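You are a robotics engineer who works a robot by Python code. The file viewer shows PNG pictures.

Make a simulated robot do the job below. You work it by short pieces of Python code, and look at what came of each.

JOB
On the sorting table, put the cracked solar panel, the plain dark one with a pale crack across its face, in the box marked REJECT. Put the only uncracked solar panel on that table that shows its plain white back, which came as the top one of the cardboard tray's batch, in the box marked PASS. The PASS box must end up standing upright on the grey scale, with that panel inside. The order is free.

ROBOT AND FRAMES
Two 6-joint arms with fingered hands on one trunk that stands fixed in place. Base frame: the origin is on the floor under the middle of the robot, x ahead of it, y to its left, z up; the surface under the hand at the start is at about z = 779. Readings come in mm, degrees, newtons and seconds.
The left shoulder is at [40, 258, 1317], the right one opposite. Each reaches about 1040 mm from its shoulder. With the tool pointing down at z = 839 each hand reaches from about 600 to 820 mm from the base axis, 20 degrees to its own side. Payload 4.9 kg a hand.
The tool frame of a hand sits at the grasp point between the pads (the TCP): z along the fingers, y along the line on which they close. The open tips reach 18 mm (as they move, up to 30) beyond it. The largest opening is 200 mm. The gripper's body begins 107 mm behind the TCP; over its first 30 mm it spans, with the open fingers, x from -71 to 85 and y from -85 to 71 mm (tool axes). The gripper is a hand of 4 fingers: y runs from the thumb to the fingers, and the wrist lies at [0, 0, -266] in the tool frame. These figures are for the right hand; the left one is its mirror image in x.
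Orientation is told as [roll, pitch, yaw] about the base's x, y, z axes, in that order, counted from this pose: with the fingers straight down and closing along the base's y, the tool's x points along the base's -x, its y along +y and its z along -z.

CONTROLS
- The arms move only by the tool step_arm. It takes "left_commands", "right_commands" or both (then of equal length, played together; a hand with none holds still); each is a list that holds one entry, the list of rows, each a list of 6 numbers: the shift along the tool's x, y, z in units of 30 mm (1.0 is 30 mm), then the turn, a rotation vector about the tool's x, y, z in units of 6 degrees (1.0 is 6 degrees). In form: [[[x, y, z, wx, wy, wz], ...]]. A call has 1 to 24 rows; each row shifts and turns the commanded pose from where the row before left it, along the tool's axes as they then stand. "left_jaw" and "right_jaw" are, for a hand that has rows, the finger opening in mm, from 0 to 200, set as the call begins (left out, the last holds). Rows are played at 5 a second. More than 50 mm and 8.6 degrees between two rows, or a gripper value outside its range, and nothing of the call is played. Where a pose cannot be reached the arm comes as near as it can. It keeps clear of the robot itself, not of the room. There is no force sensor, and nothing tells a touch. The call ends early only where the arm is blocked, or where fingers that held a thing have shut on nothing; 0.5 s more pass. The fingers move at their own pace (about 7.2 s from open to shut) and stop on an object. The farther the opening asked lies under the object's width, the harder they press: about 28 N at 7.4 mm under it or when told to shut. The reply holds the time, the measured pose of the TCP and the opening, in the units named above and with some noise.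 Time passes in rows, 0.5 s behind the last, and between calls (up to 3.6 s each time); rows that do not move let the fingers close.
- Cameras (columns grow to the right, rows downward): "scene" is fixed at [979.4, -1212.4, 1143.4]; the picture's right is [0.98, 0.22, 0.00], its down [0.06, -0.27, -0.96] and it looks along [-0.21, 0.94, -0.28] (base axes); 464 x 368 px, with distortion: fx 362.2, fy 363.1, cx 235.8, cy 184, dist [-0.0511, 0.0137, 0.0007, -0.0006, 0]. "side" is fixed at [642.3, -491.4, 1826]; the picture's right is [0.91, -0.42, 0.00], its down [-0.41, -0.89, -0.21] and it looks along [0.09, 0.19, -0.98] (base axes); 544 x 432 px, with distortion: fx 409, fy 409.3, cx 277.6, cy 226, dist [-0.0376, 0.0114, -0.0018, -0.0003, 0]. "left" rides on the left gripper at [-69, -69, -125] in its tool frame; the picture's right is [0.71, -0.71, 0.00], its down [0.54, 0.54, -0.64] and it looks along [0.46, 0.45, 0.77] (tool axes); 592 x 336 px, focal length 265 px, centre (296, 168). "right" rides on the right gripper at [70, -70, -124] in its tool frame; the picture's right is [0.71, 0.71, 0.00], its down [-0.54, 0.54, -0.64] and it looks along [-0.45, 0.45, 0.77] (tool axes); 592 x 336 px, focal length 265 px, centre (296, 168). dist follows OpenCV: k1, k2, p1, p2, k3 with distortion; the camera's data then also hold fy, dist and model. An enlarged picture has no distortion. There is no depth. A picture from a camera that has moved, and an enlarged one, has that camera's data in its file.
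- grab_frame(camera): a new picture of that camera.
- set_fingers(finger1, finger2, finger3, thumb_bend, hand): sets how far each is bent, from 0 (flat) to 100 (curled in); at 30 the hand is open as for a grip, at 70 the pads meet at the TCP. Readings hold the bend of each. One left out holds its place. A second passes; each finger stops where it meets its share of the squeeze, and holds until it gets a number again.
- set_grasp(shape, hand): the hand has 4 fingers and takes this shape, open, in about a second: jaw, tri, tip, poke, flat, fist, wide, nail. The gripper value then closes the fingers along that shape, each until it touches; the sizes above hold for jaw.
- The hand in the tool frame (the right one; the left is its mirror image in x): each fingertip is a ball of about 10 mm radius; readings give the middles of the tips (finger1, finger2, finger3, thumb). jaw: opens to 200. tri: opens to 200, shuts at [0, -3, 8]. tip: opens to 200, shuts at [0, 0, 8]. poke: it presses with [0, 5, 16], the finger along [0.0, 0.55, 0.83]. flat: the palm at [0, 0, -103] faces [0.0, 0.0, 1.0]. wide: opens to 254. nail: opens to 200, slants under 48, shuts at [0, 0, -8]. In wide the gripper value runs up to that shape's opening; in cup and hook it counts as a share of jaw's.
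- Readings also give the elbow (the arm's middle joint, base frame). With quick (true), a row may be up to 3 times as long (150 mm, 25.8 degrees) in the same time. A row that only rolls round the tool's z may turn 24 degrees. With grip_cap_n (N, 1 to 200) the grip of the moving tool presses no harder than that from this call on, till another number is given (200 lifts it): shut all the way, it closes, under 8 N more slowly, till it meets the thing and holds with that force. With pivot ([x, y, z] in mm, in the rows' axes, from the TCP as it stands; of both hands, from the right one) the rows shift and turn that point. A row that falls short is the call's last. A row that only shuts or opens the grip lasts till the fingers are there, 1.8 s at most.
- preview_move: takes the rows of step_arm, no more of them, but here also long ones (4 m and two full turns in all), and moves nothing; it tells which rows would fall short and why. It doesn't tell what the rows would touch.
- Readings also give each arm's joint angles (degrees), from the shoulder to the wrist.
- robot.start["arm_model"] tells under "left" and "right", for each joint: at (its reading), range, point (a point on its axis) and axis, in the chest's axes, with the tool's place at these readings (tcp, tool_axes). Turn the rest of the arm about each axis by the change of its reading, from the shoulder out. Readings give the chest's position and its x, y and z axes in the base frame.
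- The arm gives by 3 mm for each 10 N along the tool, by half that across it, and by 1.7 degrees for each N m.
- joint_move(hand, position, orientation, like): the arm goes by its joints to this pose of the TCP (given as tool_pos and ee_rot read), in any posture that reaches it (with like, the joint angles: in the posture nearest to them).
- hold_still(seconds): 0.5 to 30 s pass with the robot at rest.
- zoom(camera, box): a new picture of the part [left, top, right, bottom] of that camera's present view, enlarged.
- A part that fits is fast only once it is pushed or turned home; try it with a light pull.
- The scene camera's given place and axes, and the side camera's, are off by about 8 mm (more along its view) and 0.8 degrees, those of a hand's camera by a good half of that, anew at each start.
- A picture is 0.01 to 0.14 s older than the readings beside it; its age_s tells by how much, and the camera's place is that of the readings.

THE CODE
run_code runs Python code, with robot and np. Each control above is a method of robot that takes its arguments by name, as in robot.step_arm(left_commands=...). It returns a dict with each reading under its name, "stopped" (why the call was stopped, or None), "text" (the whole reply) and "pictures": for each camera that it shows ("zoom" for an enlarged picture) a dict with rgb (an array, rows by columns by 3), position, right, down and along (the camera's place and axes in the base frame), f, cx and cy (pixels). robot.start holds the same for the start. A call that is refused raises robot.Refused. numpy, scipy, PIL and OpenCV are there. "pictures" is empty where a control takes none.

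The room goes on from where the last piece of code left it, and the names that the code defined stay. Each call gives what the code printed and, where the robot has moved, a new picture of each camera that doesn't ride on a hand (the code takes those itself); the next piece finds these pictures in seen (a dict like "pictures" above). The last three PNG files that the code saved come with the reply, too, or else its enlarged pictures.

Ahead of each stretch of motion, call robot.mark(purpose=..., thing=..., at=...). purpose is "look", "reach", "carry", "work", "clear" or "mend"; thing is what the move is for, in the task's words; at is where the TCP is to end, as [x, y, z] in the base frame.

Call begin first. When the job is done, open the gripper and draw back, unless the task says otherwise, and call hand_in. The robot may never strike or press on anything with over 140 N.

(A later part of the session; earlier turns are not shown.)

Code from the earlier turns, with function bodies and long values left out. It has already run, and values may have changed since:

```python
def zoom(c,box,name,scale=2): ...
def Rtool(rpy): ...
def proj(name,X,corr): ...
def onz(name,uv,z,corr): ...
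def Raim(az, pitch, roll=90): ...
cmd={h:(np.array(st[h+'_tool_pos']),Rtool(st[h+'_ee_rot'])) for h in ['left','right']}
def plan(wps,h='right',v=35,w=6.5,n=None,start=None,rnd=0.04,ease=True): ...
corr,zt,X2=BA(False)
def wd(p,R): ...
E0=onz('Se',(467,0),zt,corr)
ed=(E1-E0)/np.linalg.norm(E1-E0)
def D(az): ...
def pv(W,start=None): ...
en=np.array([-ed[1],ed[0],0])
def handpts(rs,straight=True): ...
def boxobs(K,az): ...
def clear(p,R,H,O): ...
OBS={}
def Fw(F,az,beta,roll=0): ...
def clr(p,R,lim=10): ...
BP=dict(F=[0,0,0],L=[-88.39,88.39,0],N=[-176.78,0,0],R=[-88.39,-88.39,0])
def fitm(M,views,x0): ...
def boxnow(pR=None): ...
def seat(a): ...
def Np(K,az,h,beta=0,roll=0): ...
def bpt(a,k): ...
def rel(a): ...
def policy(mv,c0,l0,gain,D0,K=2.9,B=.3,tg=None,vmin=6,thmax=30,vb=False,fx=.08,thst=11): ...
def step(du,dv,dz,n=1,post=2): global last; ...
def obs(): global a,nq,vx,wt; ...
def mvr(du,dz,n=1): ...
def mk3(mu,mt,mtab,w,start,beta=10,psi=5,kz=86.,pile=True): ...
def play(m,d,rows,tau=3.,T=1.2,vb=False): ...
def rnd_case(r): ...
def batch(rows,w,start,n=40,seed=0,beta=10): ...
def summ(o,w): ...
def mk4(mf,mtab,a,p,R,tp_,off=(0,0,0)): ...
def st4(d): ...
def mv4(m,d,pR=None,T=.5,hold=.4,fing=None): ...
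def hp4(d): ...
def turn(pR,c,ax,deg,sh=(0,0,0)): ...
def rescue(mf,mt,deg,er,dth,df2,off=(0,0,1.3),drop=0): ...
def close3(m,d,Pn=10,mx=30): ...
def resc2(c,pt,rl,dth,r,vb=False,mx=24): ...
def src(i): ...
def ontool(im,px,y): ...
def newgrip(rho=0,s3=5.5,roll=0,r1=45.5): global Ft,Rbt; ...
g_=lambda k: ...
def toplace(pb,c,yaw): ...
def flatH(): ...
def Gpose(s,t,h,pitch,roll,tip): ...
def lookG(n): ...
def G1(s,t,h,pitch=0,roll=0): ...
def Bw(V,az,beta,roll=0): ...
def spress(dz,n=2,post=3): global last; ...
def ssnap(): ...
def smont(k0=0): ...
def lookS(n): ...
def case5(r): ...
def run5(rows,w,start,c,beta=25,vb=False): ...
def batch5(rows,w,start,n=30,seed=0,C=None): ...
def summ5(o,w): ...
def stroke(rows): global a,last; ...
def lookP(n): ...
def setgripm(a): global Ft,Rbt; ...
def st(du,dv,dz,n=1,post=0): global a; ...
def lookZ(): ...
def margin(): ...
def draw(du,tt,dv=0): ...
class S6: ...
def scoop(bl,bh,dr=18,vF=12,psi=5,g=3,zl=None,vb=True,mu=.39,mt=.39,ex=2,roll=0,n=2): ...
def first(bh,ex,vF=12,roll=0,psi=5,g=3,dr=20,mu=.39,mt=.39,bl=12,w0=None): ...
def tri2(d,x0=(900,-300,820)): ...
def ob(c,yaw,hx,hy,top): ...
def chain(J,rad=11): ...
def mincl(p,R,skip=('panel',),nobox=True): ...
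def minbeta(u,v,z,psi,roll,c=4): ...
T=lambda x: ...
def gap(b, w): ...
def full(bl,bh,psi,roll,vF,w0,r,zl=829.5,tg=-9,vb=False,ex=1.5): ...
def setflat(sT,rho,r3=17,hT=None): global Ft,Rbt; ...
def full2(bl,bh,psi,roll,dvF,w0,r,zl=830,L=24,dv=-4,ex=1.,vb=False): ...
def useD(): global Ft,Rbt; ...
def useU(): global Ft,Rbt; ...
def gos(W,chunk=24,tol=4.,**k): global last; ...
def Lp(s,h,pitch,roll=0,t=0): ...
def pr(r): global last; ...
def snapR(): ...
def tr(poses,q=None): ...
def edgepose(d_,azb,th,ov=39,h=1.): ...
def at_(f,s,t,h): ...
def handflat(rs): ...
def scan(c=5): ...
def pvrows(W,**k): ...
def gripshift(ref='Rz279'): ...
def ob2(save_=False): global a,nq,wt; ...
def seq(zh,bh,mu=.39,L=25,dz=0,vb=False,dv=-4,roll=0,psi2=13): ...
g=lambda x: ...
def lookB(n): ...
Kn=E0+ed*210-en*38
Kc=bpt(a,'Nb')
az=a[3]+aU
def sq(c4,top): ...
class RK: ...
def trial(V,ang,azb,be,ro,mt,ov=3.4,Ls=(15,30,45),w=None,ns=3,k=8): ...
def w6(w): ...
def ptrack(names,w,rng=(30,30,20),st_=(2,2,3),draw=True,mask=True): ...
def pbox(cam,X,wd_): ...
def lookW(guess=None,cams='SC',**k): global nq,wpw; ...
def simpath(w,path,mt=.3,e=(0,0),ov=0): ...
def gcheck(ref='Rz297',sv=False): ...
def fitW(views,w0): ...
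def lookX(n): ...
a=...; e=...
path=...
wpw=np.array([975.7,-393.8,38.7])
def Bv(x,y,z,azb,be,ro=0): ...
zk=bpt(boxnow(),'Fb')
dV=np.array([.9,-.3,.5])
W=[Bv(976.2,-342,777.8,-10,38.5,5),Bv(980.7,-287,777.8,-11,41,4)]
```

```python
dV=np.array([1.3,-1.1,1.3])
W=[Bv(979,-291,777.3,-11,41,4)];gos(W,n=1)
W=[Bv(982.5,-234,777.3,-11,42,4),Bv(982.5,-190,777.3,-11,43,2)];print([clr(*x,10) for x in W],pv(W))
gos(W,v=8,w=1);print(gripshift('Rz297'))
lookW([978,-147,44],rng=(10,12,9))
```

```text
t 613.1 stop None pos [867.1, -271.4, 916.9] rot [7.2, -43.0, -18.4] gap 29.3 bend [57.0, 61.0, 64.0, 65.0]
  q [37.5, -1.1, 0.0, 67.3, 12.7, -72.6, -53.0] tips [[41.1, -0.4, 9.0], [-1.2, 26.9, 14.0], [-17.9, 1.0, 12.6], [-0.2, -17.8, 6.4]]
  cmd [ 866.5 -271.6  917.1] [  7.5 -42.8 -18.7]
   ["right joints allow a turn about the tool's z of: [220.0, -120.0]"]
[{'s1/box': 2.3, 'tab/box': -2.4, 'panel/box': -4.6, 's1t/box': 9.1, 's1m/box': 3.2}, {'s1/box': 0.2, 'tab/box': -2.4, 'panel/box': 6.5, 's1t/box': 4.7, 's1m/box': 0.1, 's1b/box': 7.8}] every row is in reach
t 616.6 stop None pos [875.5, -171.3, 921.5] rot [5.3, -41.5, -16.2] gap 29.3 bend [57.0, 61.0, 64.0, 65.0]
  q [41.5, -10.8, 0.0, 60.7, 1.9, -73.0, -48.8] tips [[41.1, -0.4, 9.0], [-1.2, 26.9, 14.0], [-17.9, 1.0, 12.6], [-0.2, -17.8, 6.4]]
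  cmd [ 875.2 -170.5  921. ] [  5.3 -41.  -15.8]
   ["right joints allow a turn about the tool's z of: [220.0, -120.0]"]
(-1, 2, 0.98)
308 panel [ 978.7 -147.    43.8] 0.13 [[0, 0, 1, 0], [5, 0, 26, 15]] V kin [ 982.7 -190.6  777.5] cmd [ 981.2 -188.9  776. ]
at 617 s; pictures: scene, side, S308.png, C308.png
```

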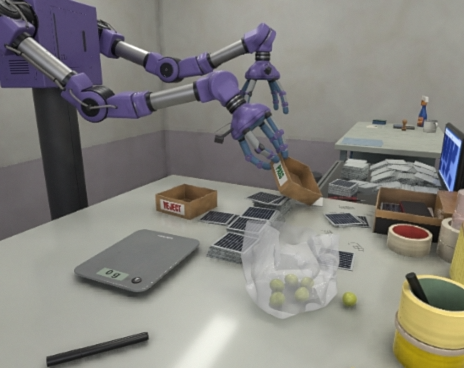

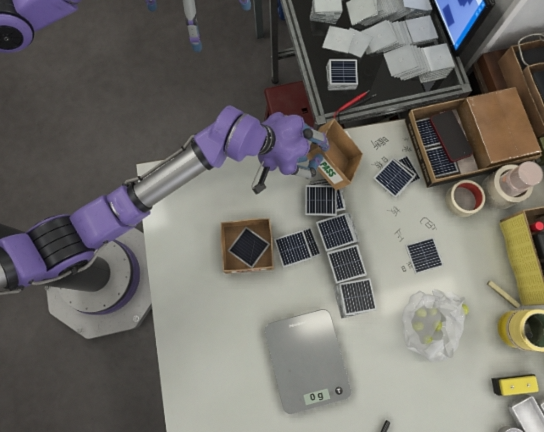

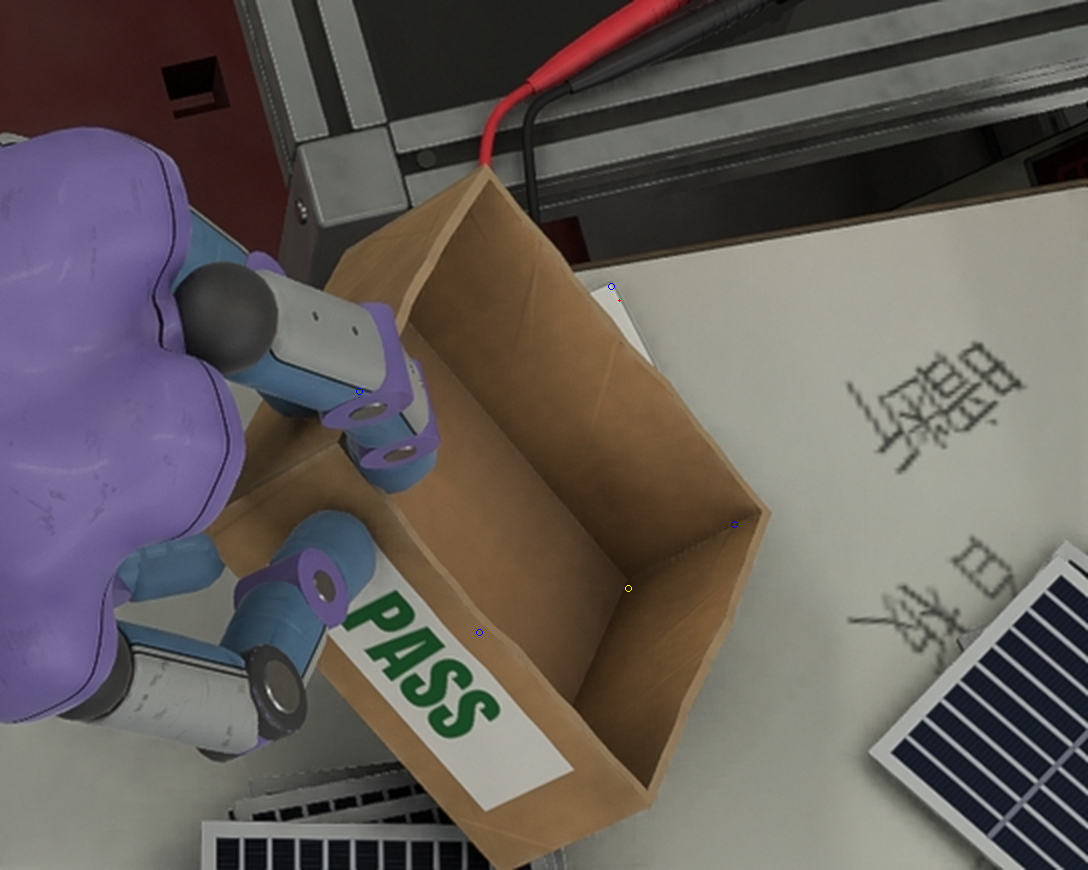

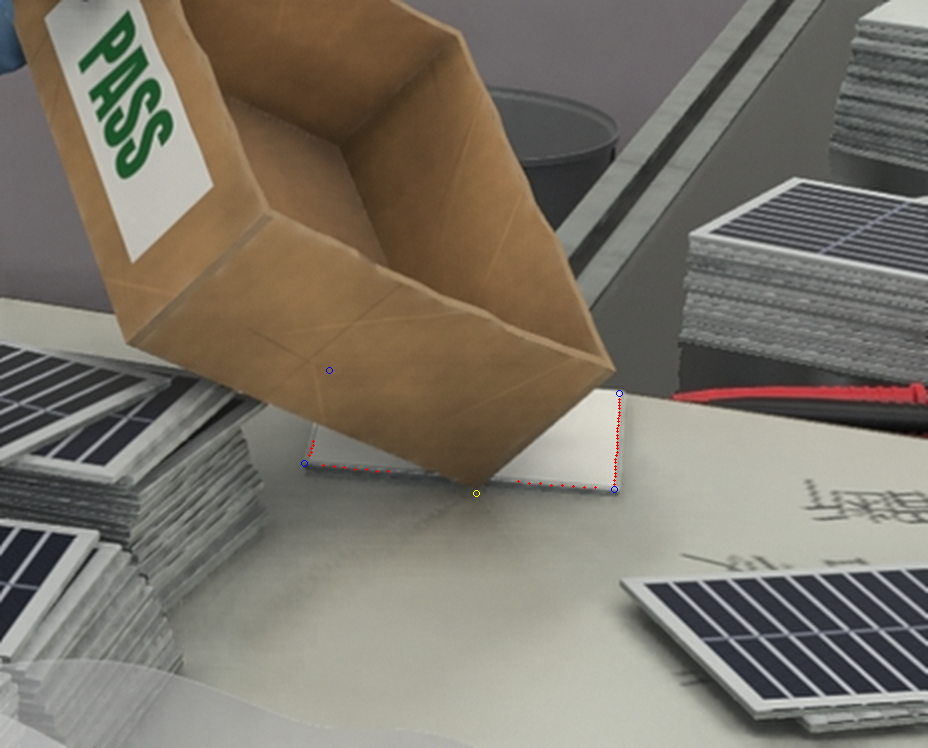

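```python
wpw=np.array([978.7,-146.7,43.8])
print([onz('S308',np.array(x,float),778.4,corr)[:2] for x in ((580,271),(1080,187))])
for y0 in (-155,-157,-159):
    path=[[1026,y0,777.3,-6,40,-10],[950,y0+10,777.3,-6,42,-10],[870,y0+21,777.3,-6,42,-10],[775,y0+34,777.3,-6,42,-10]]
    print(y0,[simpath(wpw,path,mt) for mt in (.3,)])
for b in path+[[990,-154,777.3,-6,41,-10],[915,-144,777.3,-6,42,-10]]: print(b,round(wd(*Bw(b[:3],*b[3:]))),clr(*Bw(b[:3],*b[3:]),15))
W=[Bv(988,-193,789,-11,43,1),Bv(1012,-178,792,-9,41,-5),Bv(1027,-157,787,-6,40,-10)];t_,poses=pvrows(W,v=12,w=2.5);print(t_,[(i,c) for i,x in enumerate(poses) for c in [clr(*x,9)] if c])
print(pv(W+[Bw(b[:3],*b[3:]) for b in path]))
```

```text
[array([1013.6, -100. ]), array([1153.8, -137.3])]
-155 [[[909.0, -141.0, 47.0], [829.0, -139.0, 56.0], [742.0, -147.0, 76.0]]]
-157 [[[909.0, -138.0, 43.0], [830.0, -128.0, 42.0], [734.0, -119.0, 46.0]]]
-159 [[[912.0, -135.0, 38.0], [861.0, -124.0, 31.0], [806.0, -116.0, 25.0]]]
[1026, -159, 777.3, -6, 40, -10] 731 {'tab/box': -1.1, 'panel/box': 2.1}
[950, -149, 777.3, -6, 42, -10] 670 {'tab/box': -1.1, 'panel/box': -3.3}
[870, -138, 777.3, -6, 42, -10] 599 {'tab/box': -1.1}
[775, -125, 777.3, -6, 42, -10] 518 {'tab/box': -1.1}
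[990, -154, 777.3, -6, 41, -10] 702 {'tab/box': -1.1, 'panel/box': -3.3}
[915, -144, 777.3, -6, 42, -10] 638 {'tab/box': -1.1}
every row is in reach [(0, {'s1/box': 3.3, 'tab/box': 1.3, 'panel/box': 1.5, 's1t/box': 8.8, 's1m/box': 4.4}), (1, {'tab/box': 7.5, 'panel/box': 6.8}), (2, {'panel/box': 7.9}), (3, {'panel/box': 8.6}), (6, {'panel/box': 8.3}), (7, {'panel/box': 7.3}), (8, {'tab/box': 7.9, 'panel/box': 8.1}), (9, {'tab/box': 7.3, 'panel/box': 8.4})]
right hand would fall short: row 5, 6, 7 (row 5: the arm would meet the robot's body; short by 6.0 mm and 0.0 degrees; no clear posture reaches the last pose from here; it does with the tool turned by [22.0, 2.0, 20.0] degrees about the base axes)
at 617 s; pictures: scene, side
```

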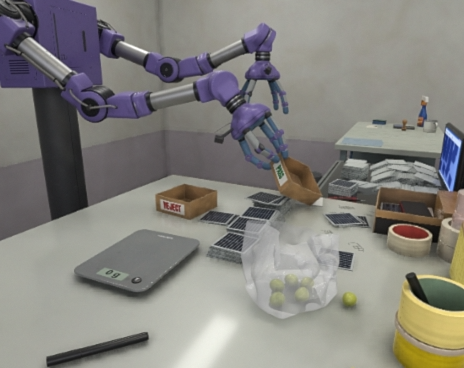

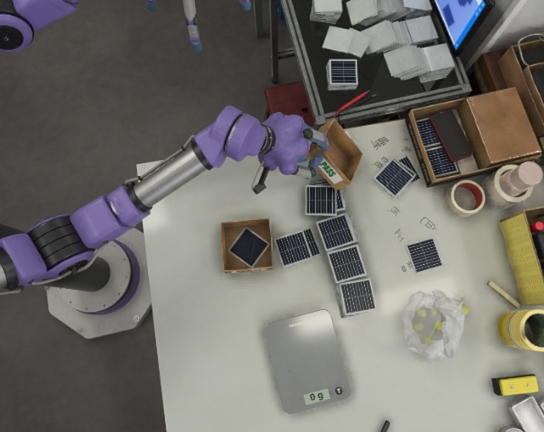

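```python
for y0 in (-154,-155.5,-157):
    path=[[1026,y0,777.6,4,41,-5],[950,y0+10,777.6,9,44,-5],[870,y0+21,777.6,13,44,-4],[775,y0+34,777.6,18,44,0]]
    print(y0,[simpath(wpw,path,mt) for mt in (.3,)])
W=[Bv(988,-193,789,-11,43,1),Bv(1012,-178,792,-4,42,-2),Bv(1027,-155.5,787,4,41,-5)]
print(pv(W+[Bw(b[:3],*b[3:]) for b in path]))
rows,poses=plan(W+[Bw(b[:3],*b[3:]) for b in path],v=20,w=3,rnd=0);Q,e=tr(poses)
for x,q in zip(poses,Q): print(bpt(boxnow(x),'Fb'),q,{k:v for k,v in clr(*x,15).items() if k not in ('tab/box','panel/box')})
```

```text
-154 [[[909.0, -141.0, 47.0], [829.0, -140.0, 57.0], [747.0, -151.0, 82.0]]]
-155.5 [[[909.0, -138.0, 43.0], [829.0, -128.0, 43.0], [734.0, -118.0, 46.0]]]
-157 [[[911.0, -136.0, 40.0], [857.0, -123.0, 35.0], [806.0, -111.0, 30.0]]]
every row is in reach
[ 984.4 -190.6  782.8] [ 42.6 -10.6   0.   60.1   2.9 -74.2 -49.3] {'s1/box': 6.9, 's1t/box': 12.5, 's1m/box': 8.0}
[ 990.2 -189.8  788.2] [ 43.6 -10.2   0.   59.2   3.9 -74.  -51.3] {}
[ 997.8 -185.2  789.1] [ 44.4  -9.6   0.   57.9   5.4 -72.6 -55. ] {}
[1005.1 -180.5  790. ] [ 45.3  -9.    0.   56.4   7.  -71.1 -58.8] {}
[1011.7 -175.5  790.4] [ 46.1  -8.5   0.   54.9   8.6 -69.8 -62.7] {}
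[1016.2 -169.2  789. ] [ 46.5  -8.    0.   53.9  10.2 -68.4 -66.6] {}
[1020.4 -162.9  787.6] [ 47.   -7.6   0.   52.7  12.  -67.2 -70.5] {}
[1024.4 -156.5  786.2] [ 47.6  -7.1   0.   51.4  13.8 -65.9 -74.5] {}
[1021.1 -156.3  777.6] [ 46.8  -6.7   0.   51.5  14.9 -65.4 -76.6] {}
[ 999.6 -153.4  777.6] [ 43.5  -6.7   0.   58.   17.6 -70.2 -77.1] {}
[ 978.  -150.6  777.6] [ 40.5  -6.8   0.   63.6  20.1 -74.7 -77.5] {}
[ 956.4 -147.8  777.6] [ 37.8  -6.8   0.   68.7  22.5 -78.9 -77.8] {'s1/box': 13.8}
[ 936.2 -145.1  777.6] [ 34.8  -6.9   0.   73.8  24.2 -82.  -77.9] {'s1/box': 12.5, 's1m/box': 14.9}
[ 916.6 -142.4  777.6] [ 31.8  -7.1   0.   78.6  25.7 -84.5 -78. ] {'s1/box': 11.3, 's1t/box': 14.2, 's1m/box': 13.3}
[ 897.  -139.7  777.6] [ 28.9  -7.3   0.   83.2  27.1 -86.8 -78.2] {'s1/box': 9.8, 's1t/box': 10.8, 's1m/box': 11.9}
[ 877.4 -137.   777.6] [ 26.1  -7.5   0.   87.5  28.4 -88.9 -78.4] {'s1/box': 8.4, 's1t/box': 7.4, 's1m/box': 10.6}
[ 857.6 -134.3  777.6] [ 23.3  -7.7   0.   91.5  29.8 -90.9 -78.2] {'s1t/box': 8.9}
[ 837.7 -131.6  777.5] [ 20.7  -7.8   0.   95.4  31.4 -92.8 -77.9] {}
[ 817.8 -128.8  777.5] [ 18.   -7.9   0.   99.1  32.9 -94.6 -77.6] {}
[ 797.9 -126.1  777.5] [ 15.5  -8.    0.  102.7  34.3 -96.2 -77.2] {}
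[ 783.  -124.1  777.6] [ 13.5  -8.    0.  105.3  35.4 -97.3 -77. ] {}
[ 775.  -123.   777.6] [ 12.5  -8.    0.  106.7  36.  -97.9 -76.9] {}
at 617 s; pictures: scene, side
```

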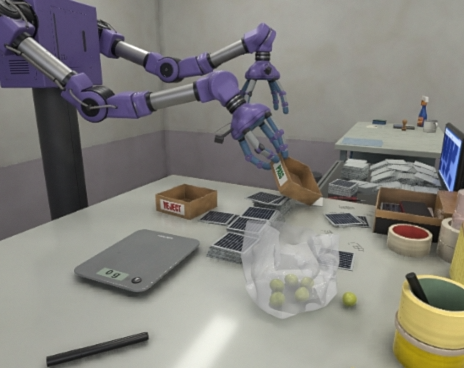

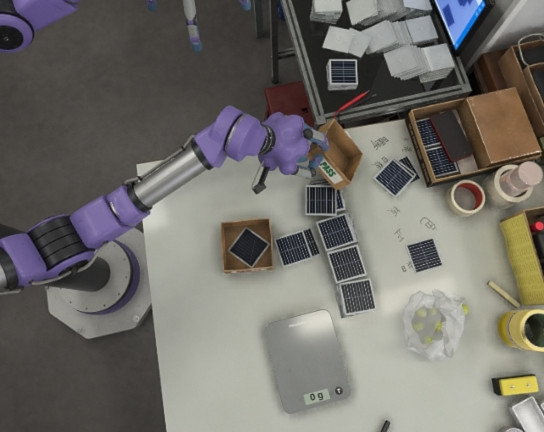

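```python
robot.mark(purpose='reach',thing="white panel's far edge (with the PASS box corner)",at=[float(x) for x in W[-1][0]])
W[-1]=Bv(1027,-155.5,783.5,4,41,-5);W.insert(2,Bv(1026,-160,790,2.5,41.2,-4.5))
gos(W,v=12,w=2.5);print(gripshift('Rz297'));lookW(rng=(2,2,3));lookX(309)
```

```text
t 619.2 stop None pos [914.0, -159.6, 923.5] rot [-2.0, -43.0, 8.8] gap 29.2 bend [57.0, 61.0, 64.0, 65.0]
  q [47.5, -7.0, 0.0, 50.7, 13.9, -64.7, -76.2] tips [[41.1, -0.4, 9.0], [-0.1, 27.3, 14.7], [-17.9, 1.0, 12.6], [-0.2, -17.8, 6.4]]
  cmd [ 913.3 -160.4  923.4] [ -1.7 -43.    8.5]
   ["right joints allow a turn about the tool's z of: [240.0, -90.0]"]
(-1, 2, 0.98)
309 panel [ 978.9 -145.4   43.3] 0.43 [[0, 0, 0, 0], [26, 16, 13, 26]] V kin [1026.6 -153.9  782.4] cmd [1025.7 -154.4  782.2]
Sp309 (435, 544, 3) 2104.6 -79.3 656.1
Cp309 (374, 464, 3) 1665.5 -115.9 191.7
Sp309 {'F': [787.0, 327.0], 'L': [399.0, 80.0], 'N': [397.0, 364.0], 'R': [818.0, 621.0], 'Fb': [662.0, 458.0], 'Lb': [282.0, 223.0], 'Nb': [269.0, 511.0], 'Rb': [682.0, 754.0]}
Cp309 {'F': [705.0, 440.0], 'L': [476.0, 213.0], 'N': [307.0, 76.0], 'R': [543.0, 314.0], 'Fb': [594.0, 549.0], 'Lb': [376.0, 316.0], 'Nb': [199.0, 189.0], 'Rb': [424.0, 434.0]}
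at 619 s; pictures: scene, side, C309.png, Sp309.png, Cp309.png
```

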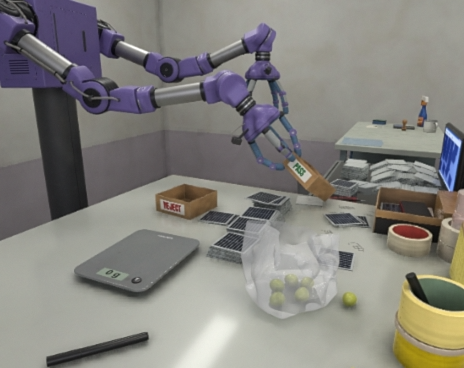

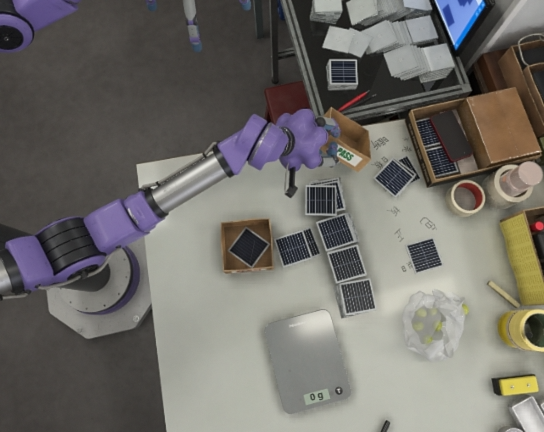

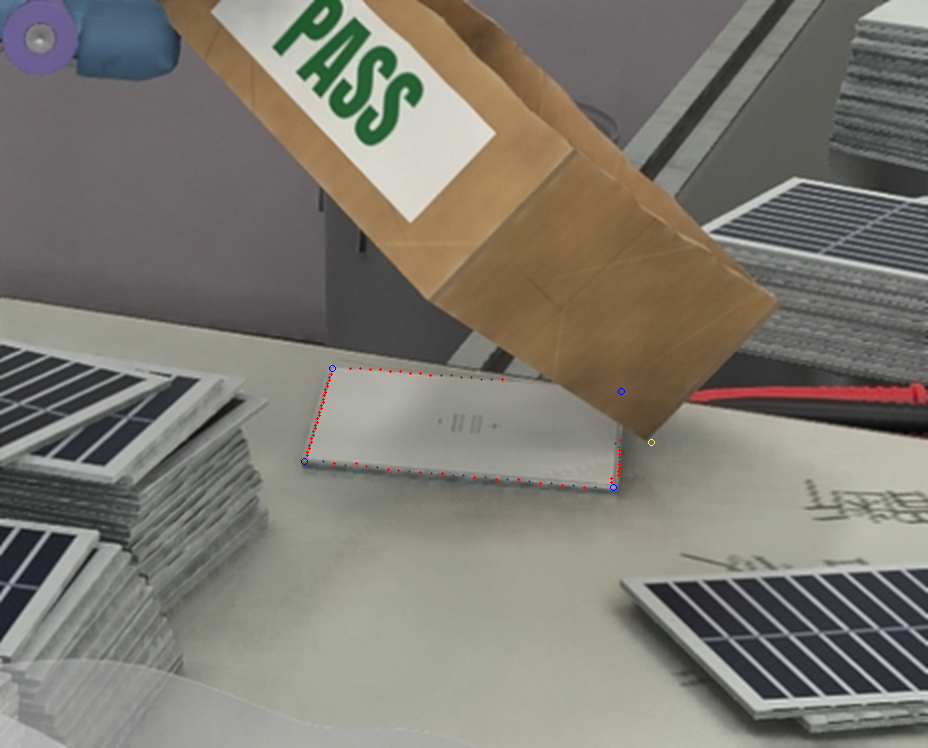

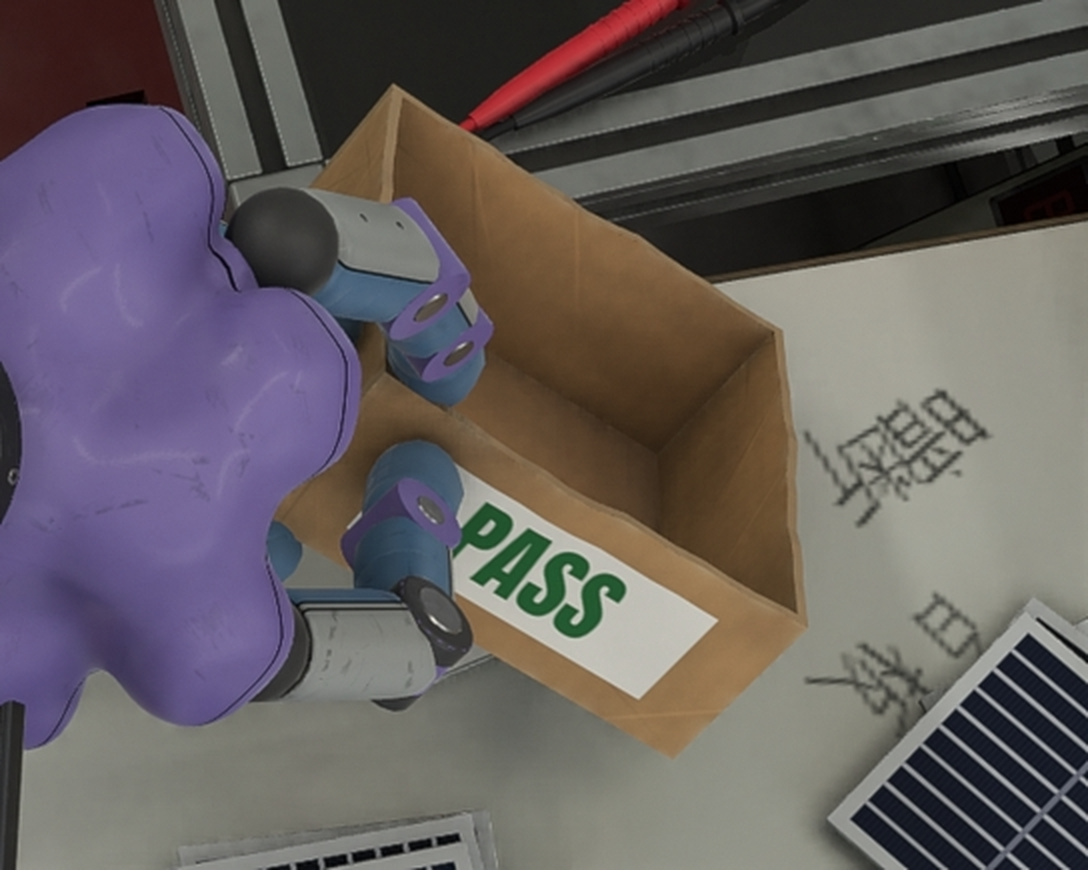

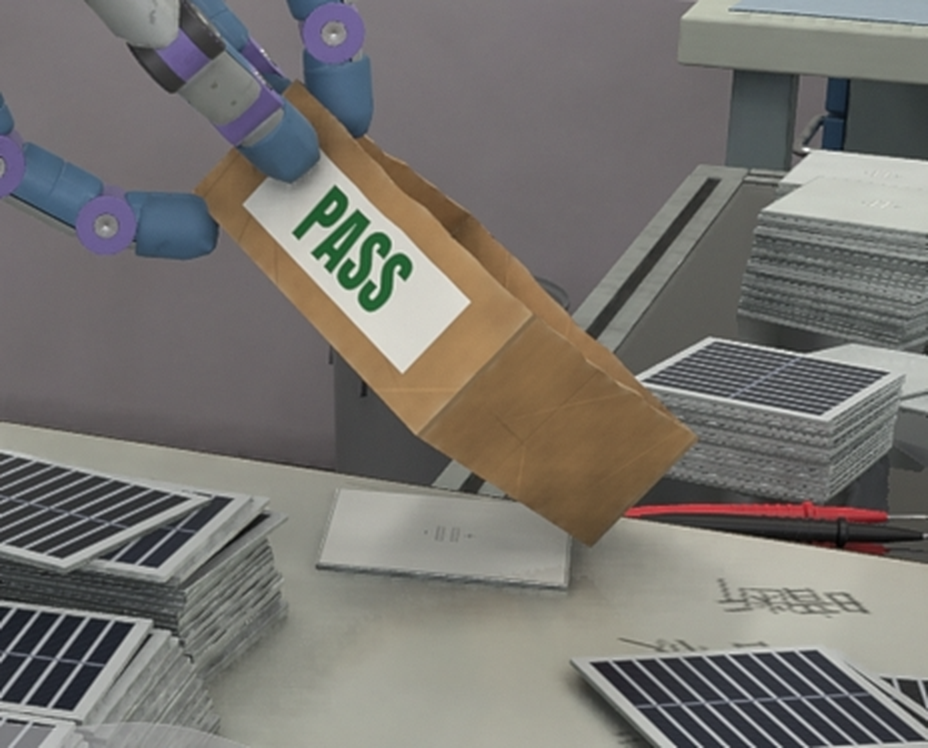

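```python
dV=np.array([.8,0,.6]);wpw=np.array([978.7,-146.3,43.6])
robot.mark(purpose='work',thing='white panel, rake it within reach of the fingers',at=[float(x) for x in Bv(775,-121,777.3,18,44,0)[0]])
W=[Bv(1023.5,-155.7,777.3,4,41,-5)];gos(W,n=2);print(bpt(boxnow(),'Fb'))
W=[Bv(950,-145.7,777.3,9,44,-5),Bv(920,-141.6,777.3,10.5,44,-5)];gos(W,v=9,w=1.2);print(gripshift('Rz297'))
lookW([880,-134,43],cams='C',rng=(10,10,9));zoom('right',[220,0,470,142],'Rn')
```

```text
t 619.9 stop None pos [910.8, -161.7, 918.0] rot [-1.9, -43.1, 8.6] gap 29.2 bend [57.0, 61.0, 64.0, 65.0]
  q [46.8, -6.9, 0.0, 51.3, 14.1, -64.6, -76.4] tips [[41.1, -0.4, 9.0], [-0.1, 27.3, 14.7], [-17.9, 1.0, 12.6], [-0.2, -17.8, 6.4]]
  cmd [ 910.3 -161.7  917.9] [ -1.7 -43.    8.5]
   ["right joints allow a turn about the tool's z of: [240.0, -90.0]"]
[1023.6 -156.   777.1]
t 622.9 stop None pos [816.7, -158.6, 923.6] rot [-1.4, -40.2, 14.7] gap 29.3 bend [57.0, 61.0, 65.0, 65.0]
  q [32.0, -7.3, 0.0, 78.0, 24.8, -83.6, -78.3] tips [[41.1, -0.4, 9.0], [-1.7, 26.3, 13.9], [-17.9, 1.0, 12.6], [-0.2, -17.8, 6.4]]
  cmd [ 815.6 -158.9  923.6] [ -1.4 -40.   14.8]
   ["right joints allow a turn about the tool's z of: [250.0, -90.0]"]
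(-1, 3, 0.97)
310 panel [ 869.4 -126.3   32.1] 0.36 [[13, 13, 12, 8]] V kin [ 920.9 -141.3  777.1] cmd [ 919.2 -141.6  776.7]
Rn (336, 592, 3) 627.1 180.1 397.5
at 623 s; pictures: scene, side, C310.png, Rn.png
```

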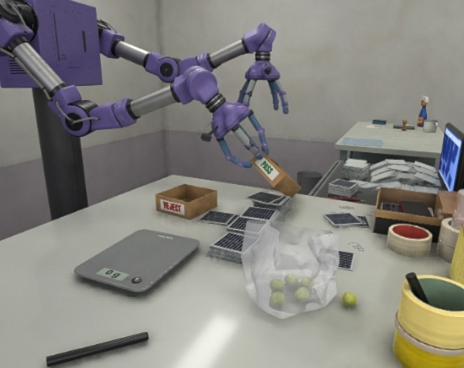

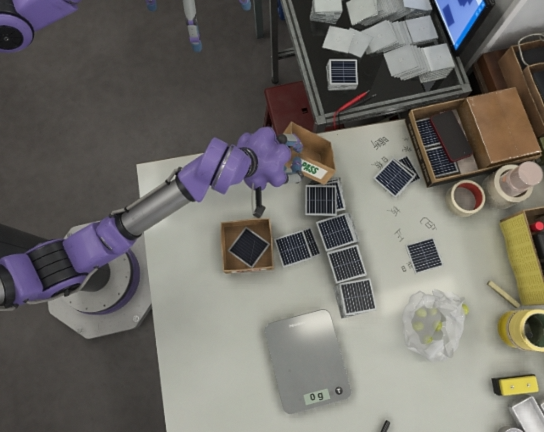

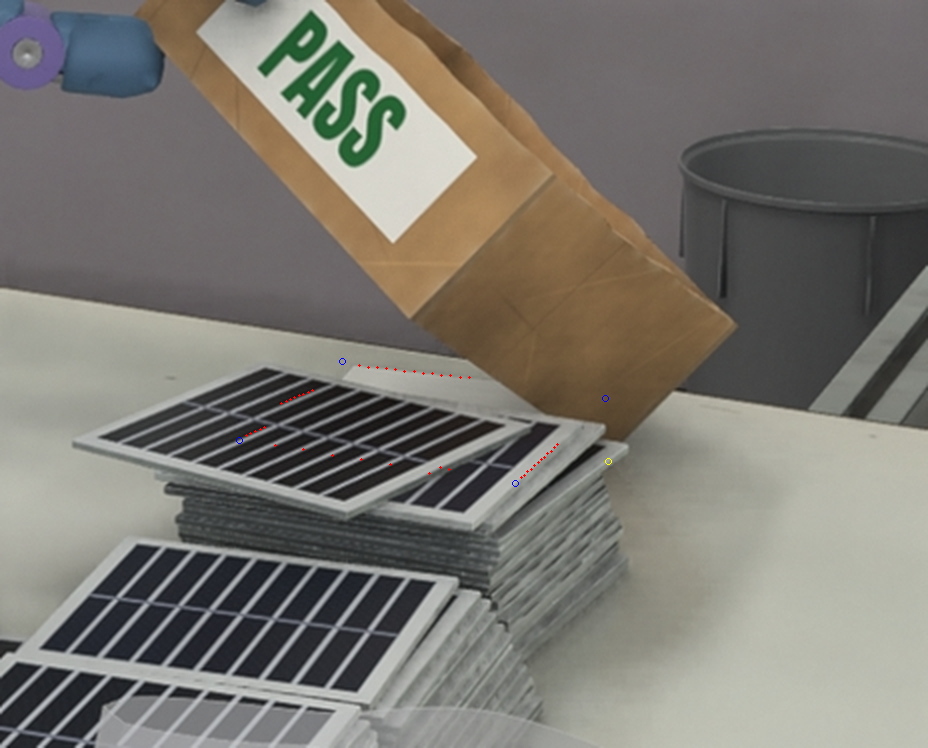

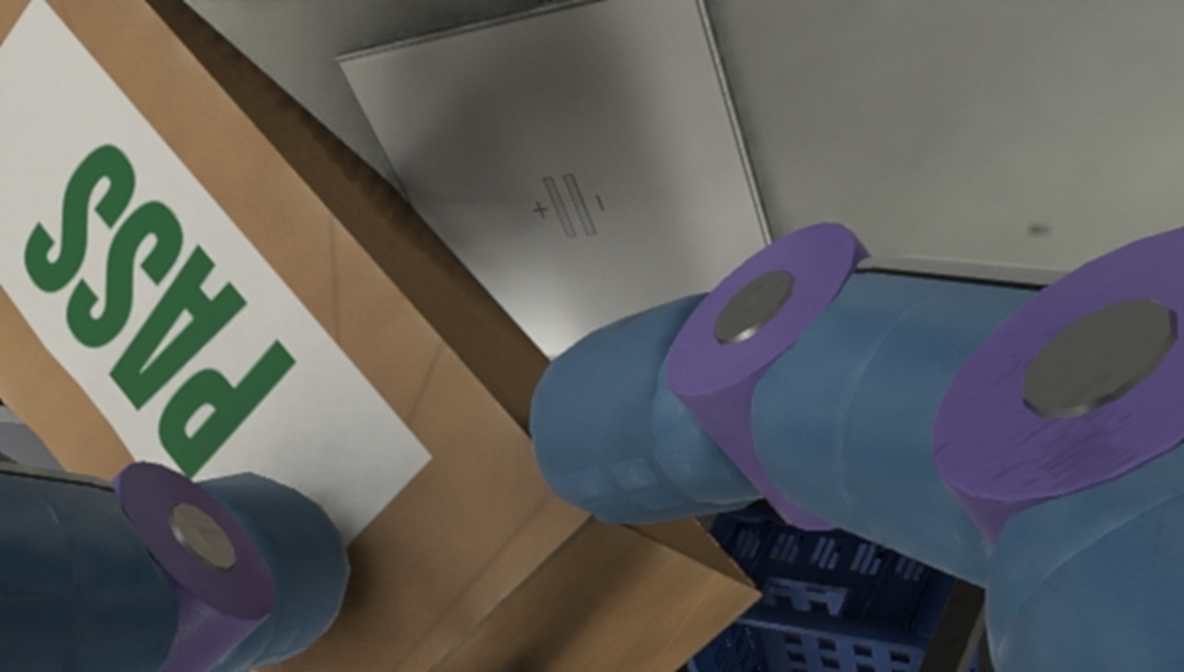

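```python
f=lambda *x:onz('Rn',np.array(x,float),780.4,corr)[:2]
c_,k_,r_,ct=f(570,205),f(339,62),f(600,3),f(412,205);an=lambda d:np.degrees(np.arctan2(d[1],d[0]))
print(c_,k_,'right edge dir',an(r_-k_),'near edge',an(f(767,243)-f(697,0)),'contact',ct,'contact->CoM',an(c_-ct),'corner by scene',onz('C310',np.array([355.,365]),780.4,corr))
```

```text
[ 880.5 -126. ] [ 915.4 -169.8] right edge dir 172.79941191941583 near edge 83.29993595066344 contact [ 919.7 -135.4] contact->CoM 166.3886594966735 corner by scene [843.8 -82.5 780.4]
at 623 s; pictures: none, as the robot has not moved
```

```python
dV=np.array([1.3,0,.4]);Vk=np.array([920.9,-141.3,0])
W=[Bv(*(Vk+50*D(165.7))[:2],777.5,13,44,-4),Bv(*(Vk+155*D(165.7))[:2],777.5,19,44,0)]
t_,poses=pvrows(W,v=10,w=1.2);cl=[(i,c) for i,x in enumerate(poses) for c in [{k:v for k,v in clr(*x,7).items() if k not in ('tab/box','panel/box')}] if c];print(t_,cl)
if 'every row' in t_ and not cl:
    gos(W,v=10,w=1.2);print(gripshift('Rz297'))
    lookW([730,-89,39],cams='C',rng=(10,12,12));zoom('right',[220,0,470,142],'Rn')
```

```text
right hand would fall short: row 11, 12, 13, 14, 15, 16, 17 (row 11: the arm would meet the robot's body; short by 7.0 mm and 0.0 degrees; no clear posture reaches the last pose from here; it does with the tool turned by [4.0, 12.0, 7.0] degrees about the base axes) []
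at 623 s; pictures: scene, side
```

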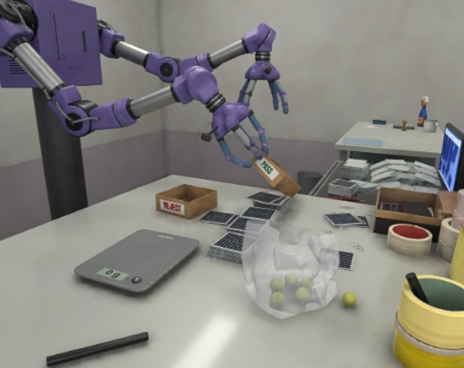

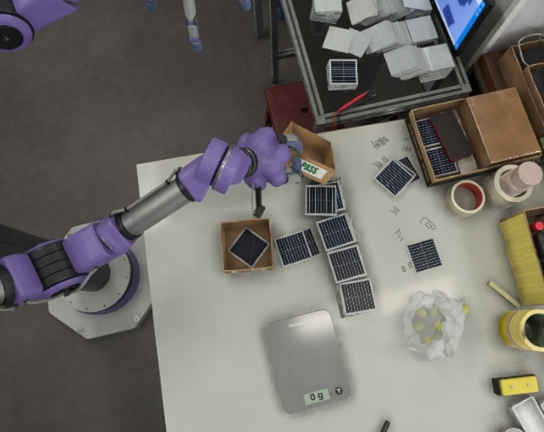

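```python
W=[Bv(*(Vk+50*D(165.7))[:2],777.5,15,45,-3),Bv(*(Vk+155*D(165.7)+[0,.5,0])[:2],777.7,26,47,4)]
t_,poses=pvrows(W,v=10,w=1.2);cl=[(i,c) for i,x in enumerate(poses) for c in [{k:v for k,v in clr(*x,7).items() if k not in ('tab/box','panel/box')}] if c];print(t_,cl)
if 'every row' in t_ and not cl:
    gos(W,v=10,w=1.2);print(gripshift('Rz297'))
    lookW([730,-89,39],cams='C',rng=(10,12,12));zoom('right',[220,0,470,142],'Rn')
```

```text
every row is in reach []
t 626.8 stop None pos [682.5, -148.9, 929.1] rot [6.2, -37.2, 18.9] gap 29.2 bend [57.0, 61.0, 64.0, 65.0]
  q [16.8, -5.6, 0.0, 102.8, 44.6, -104.2, -75.4] tips [[40.7, -1.2, 8.3], [-1.7, 26.3, 13.9], [-17.9, 1.0, 12.6], [-0.2, -17.8, 6.4]]
  cmd [ 683.4 -148.1  929.4] [  6.5 -36.8  19. ]
   ["right joints allow a turn about the tool's z of: [240.0, -90.0]"]
(-1, 3, 0.97)
311 panel [728.4 -90.1  34.9] 0.2 [[26, 5, 6, 26]] V kin [ 769.8 -104.   777.5] cmd [ 769.4 -102.5  777.3]
Rn (336, 592, 3) 627.1 180.1 397.5
at 627 s; pictures: scene, side, C311.png, Rn.png
```

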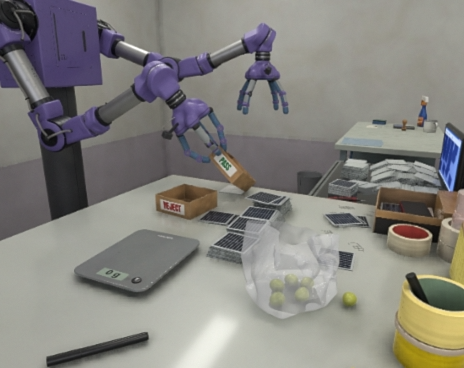

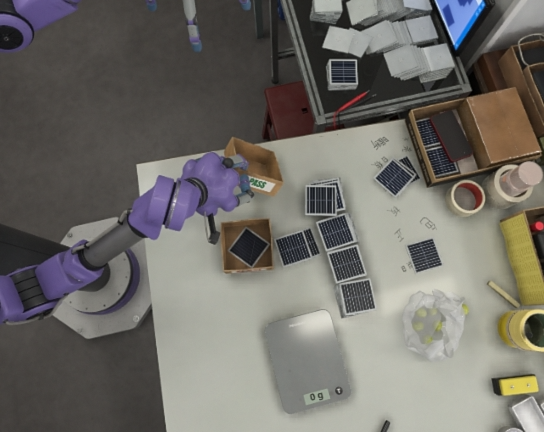

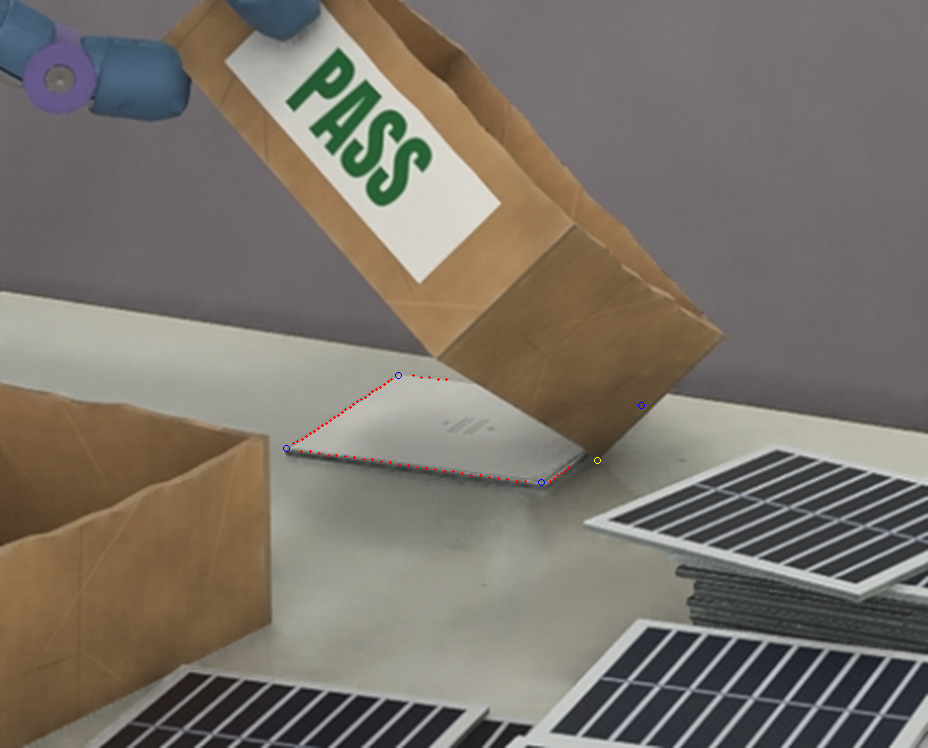

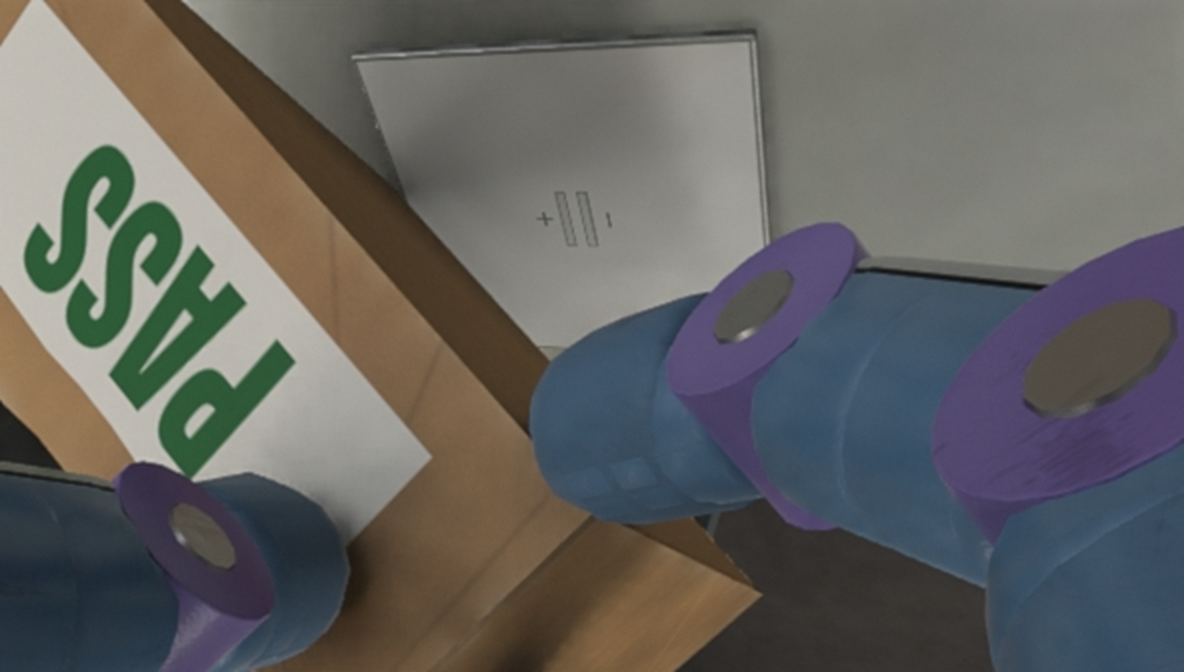

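```python
Ho=handpts([87,136,87,136],straight=False)
def routeA(d_,az_,ov=33):
    global Kn,Kc,az
    az=az_;Kn=E0+ed*d_-en*ov;Kn[2]=778.4;Kc=Kn.copy();cen=Kn+88.39*D(az)
    Wc=[Bw([777,-106,800],26,47,4),Bw([765,-190,868],16,37,2),Bw([705,-330,880],-4,21),Fw([610,-455,925],-21,5),Fw([530,-483,897],-28,0),Np(Kn+8*D(az),az,30,0,0),Np(Kn,az,11,0.3,0)]
    pk=Np(Kn,az,1,0.3,0);out={}
    for sg in (1,-1):
        Rg=Rtool([0,0,az+sg*45]);pg=np.array([*cen[:2],828.4-14+8])
        out[sg]=[pk,(pk[0]+[0,0,4],Raim(az,32,0)),(pk[0]+8*D(az)+[0,0,28],Raim(az,55,sg*5)),(pk[0]+40*D(az)+[0,0,72],Raim(az,74,sg*22)),(pg+[0,0,52],Rg),(pg,Rg)]
    return Wc,out
for d_,az_ in ((205,-33),(215,-30),(230,-30)):
    Wc,out=routeA(d_,az_)
    for sg in (1,-1):
        rows,poses=plan(Wc+out[sg],v=20,w=4,rnd=0);Q,e=tr(poses);rows,ps=plan(out[sg][1:],v=12,w=3,start=out[sg][0],rnd=.03)
        cl=[c for p,R in ps[:-4] for c in [clear(p,R,Ho,boxobs(Kn,az)+[OBS['tab'],OBS['rej']])] if c]
        print(d_,az_,sg,pv(Wc+out[sg]),round(e,1),Q.min(0).round(),Q.max(0).round(),cl)
```

```text
205 -33 1 right hand would fall short: row 11, 12, 13 (row 11: joint 3 at its end (1 is at the shoulder); short by 56.0 mm and 26.0 degrees; another posture of the arm reaches the last pose) 15.2 [ -59.   -5.    0.  102. -118. -108.  -74.] [ 20. 125.   0. 144.  96. -31.  58.] []
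205 -33 -1 right hand would fall short: row 11, 12 (row 11: joint 3 at its end (1 is at the shoulder); short by 56.0 mm and 26.0 degrees; another posture of the arm reaches the last pose) 13.8 [ -59.   -5.    0.  102. -118. -108.  -74.] [ 20. 125.   0. 144.  96. -31.  58.] []
215 -30 1 right hand would fall short: row 11, 12, 13 (row 11: joint 3 at its end (1 is at the shoulder); short by 56.0 mm and 26.0 degrees; another posture of the arm reaches the last pose) 22.5 [ -60.   -5.    0.  102. -116. -108.  -74.] [ 20.  90.   0. 144.  94. -33.  60.] []
215 -30 -1 right hand would fall short: row 11, 12 (row 11: joint 3 at its end (1 is at the shoulder); short by 56.0 mm and 26.0 degrees; another posture of the arm reaches the last pose) 21.1 [ -60.   -5.    0.  102. -116. -108.  -74.] [ 20.  90.   0. 144.  94. -33.  60.] []
230 -30 1 right hand would fall short: row 11, 12, 13 (row 11: joint 3 at its end (1 is at the shoulder); short by 56.0 mm and 26.0 degrees; another posture of the arm reaches the last pose) 31.9 [ -61.   -5.    0.  102. -112. -108.  -74.] [ 20.  90.   0. 144.  95. -36.  59.] []
230 -30 -1 right hand would fall short: row 11, 12, 13 (row 11: joint 3 at its end (1 is at the shoulder); short by 56.0 mm and 26.0 degrees; another posture of the arm reaches the last pose) 30.6 [ -61.   -5.    0.  102. -112. -108.  -74.] [ 20.  90.   0. 144.  95. -36.  59.] []
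at 627 s; pictures: scene, side
```

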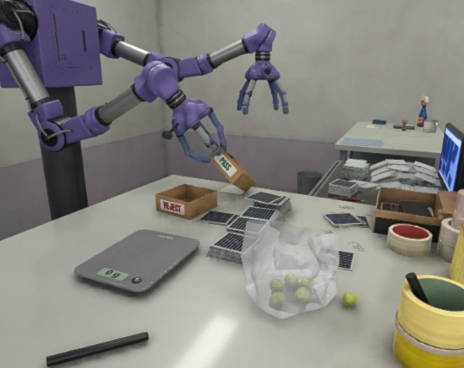

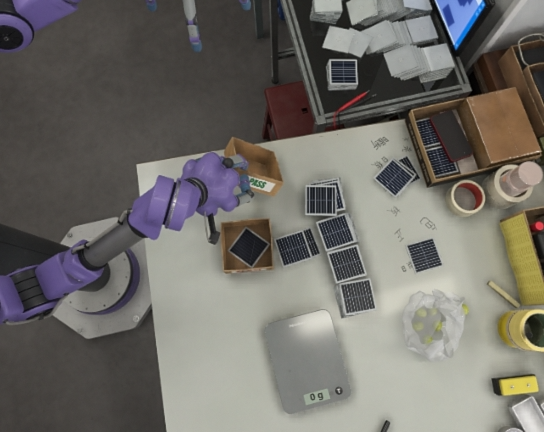

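```python
zoom('side',[240,300,380,420],'Sk');zoom('scene',[65,205,205,310],'Ck')
for X_ in ((587,-485),(754,-517),(712,-731),(546,-700),(687,-704)): print(proj('Sk',[*X_,796],corr).round(),proj('Ck',[*X_,796],corr).round())
print(OBS['scale'])
```

```text
Sk (435, 544, 3) 1455.4 154.9 -264.0
Ck (374, 464, 3) 1179.0 564.1 -54.9
[196. 174.] [507. 173.]
[669.  52.] [911. 255.]
[842. 699.] [506. 585.]
[352. 833.] [ 29. 452.]
[739. 654.] [469. 519.]
(array([ 651, -609,  786]), array([[ 1. ,  0.2,  0. ],
       [-0.2,  1. , -0. ],
       [-0. ,  0. ,  1. ]]), array([ 85, 110,  10]))
at 627 s; pictures: Sk.png, Ck.png
```

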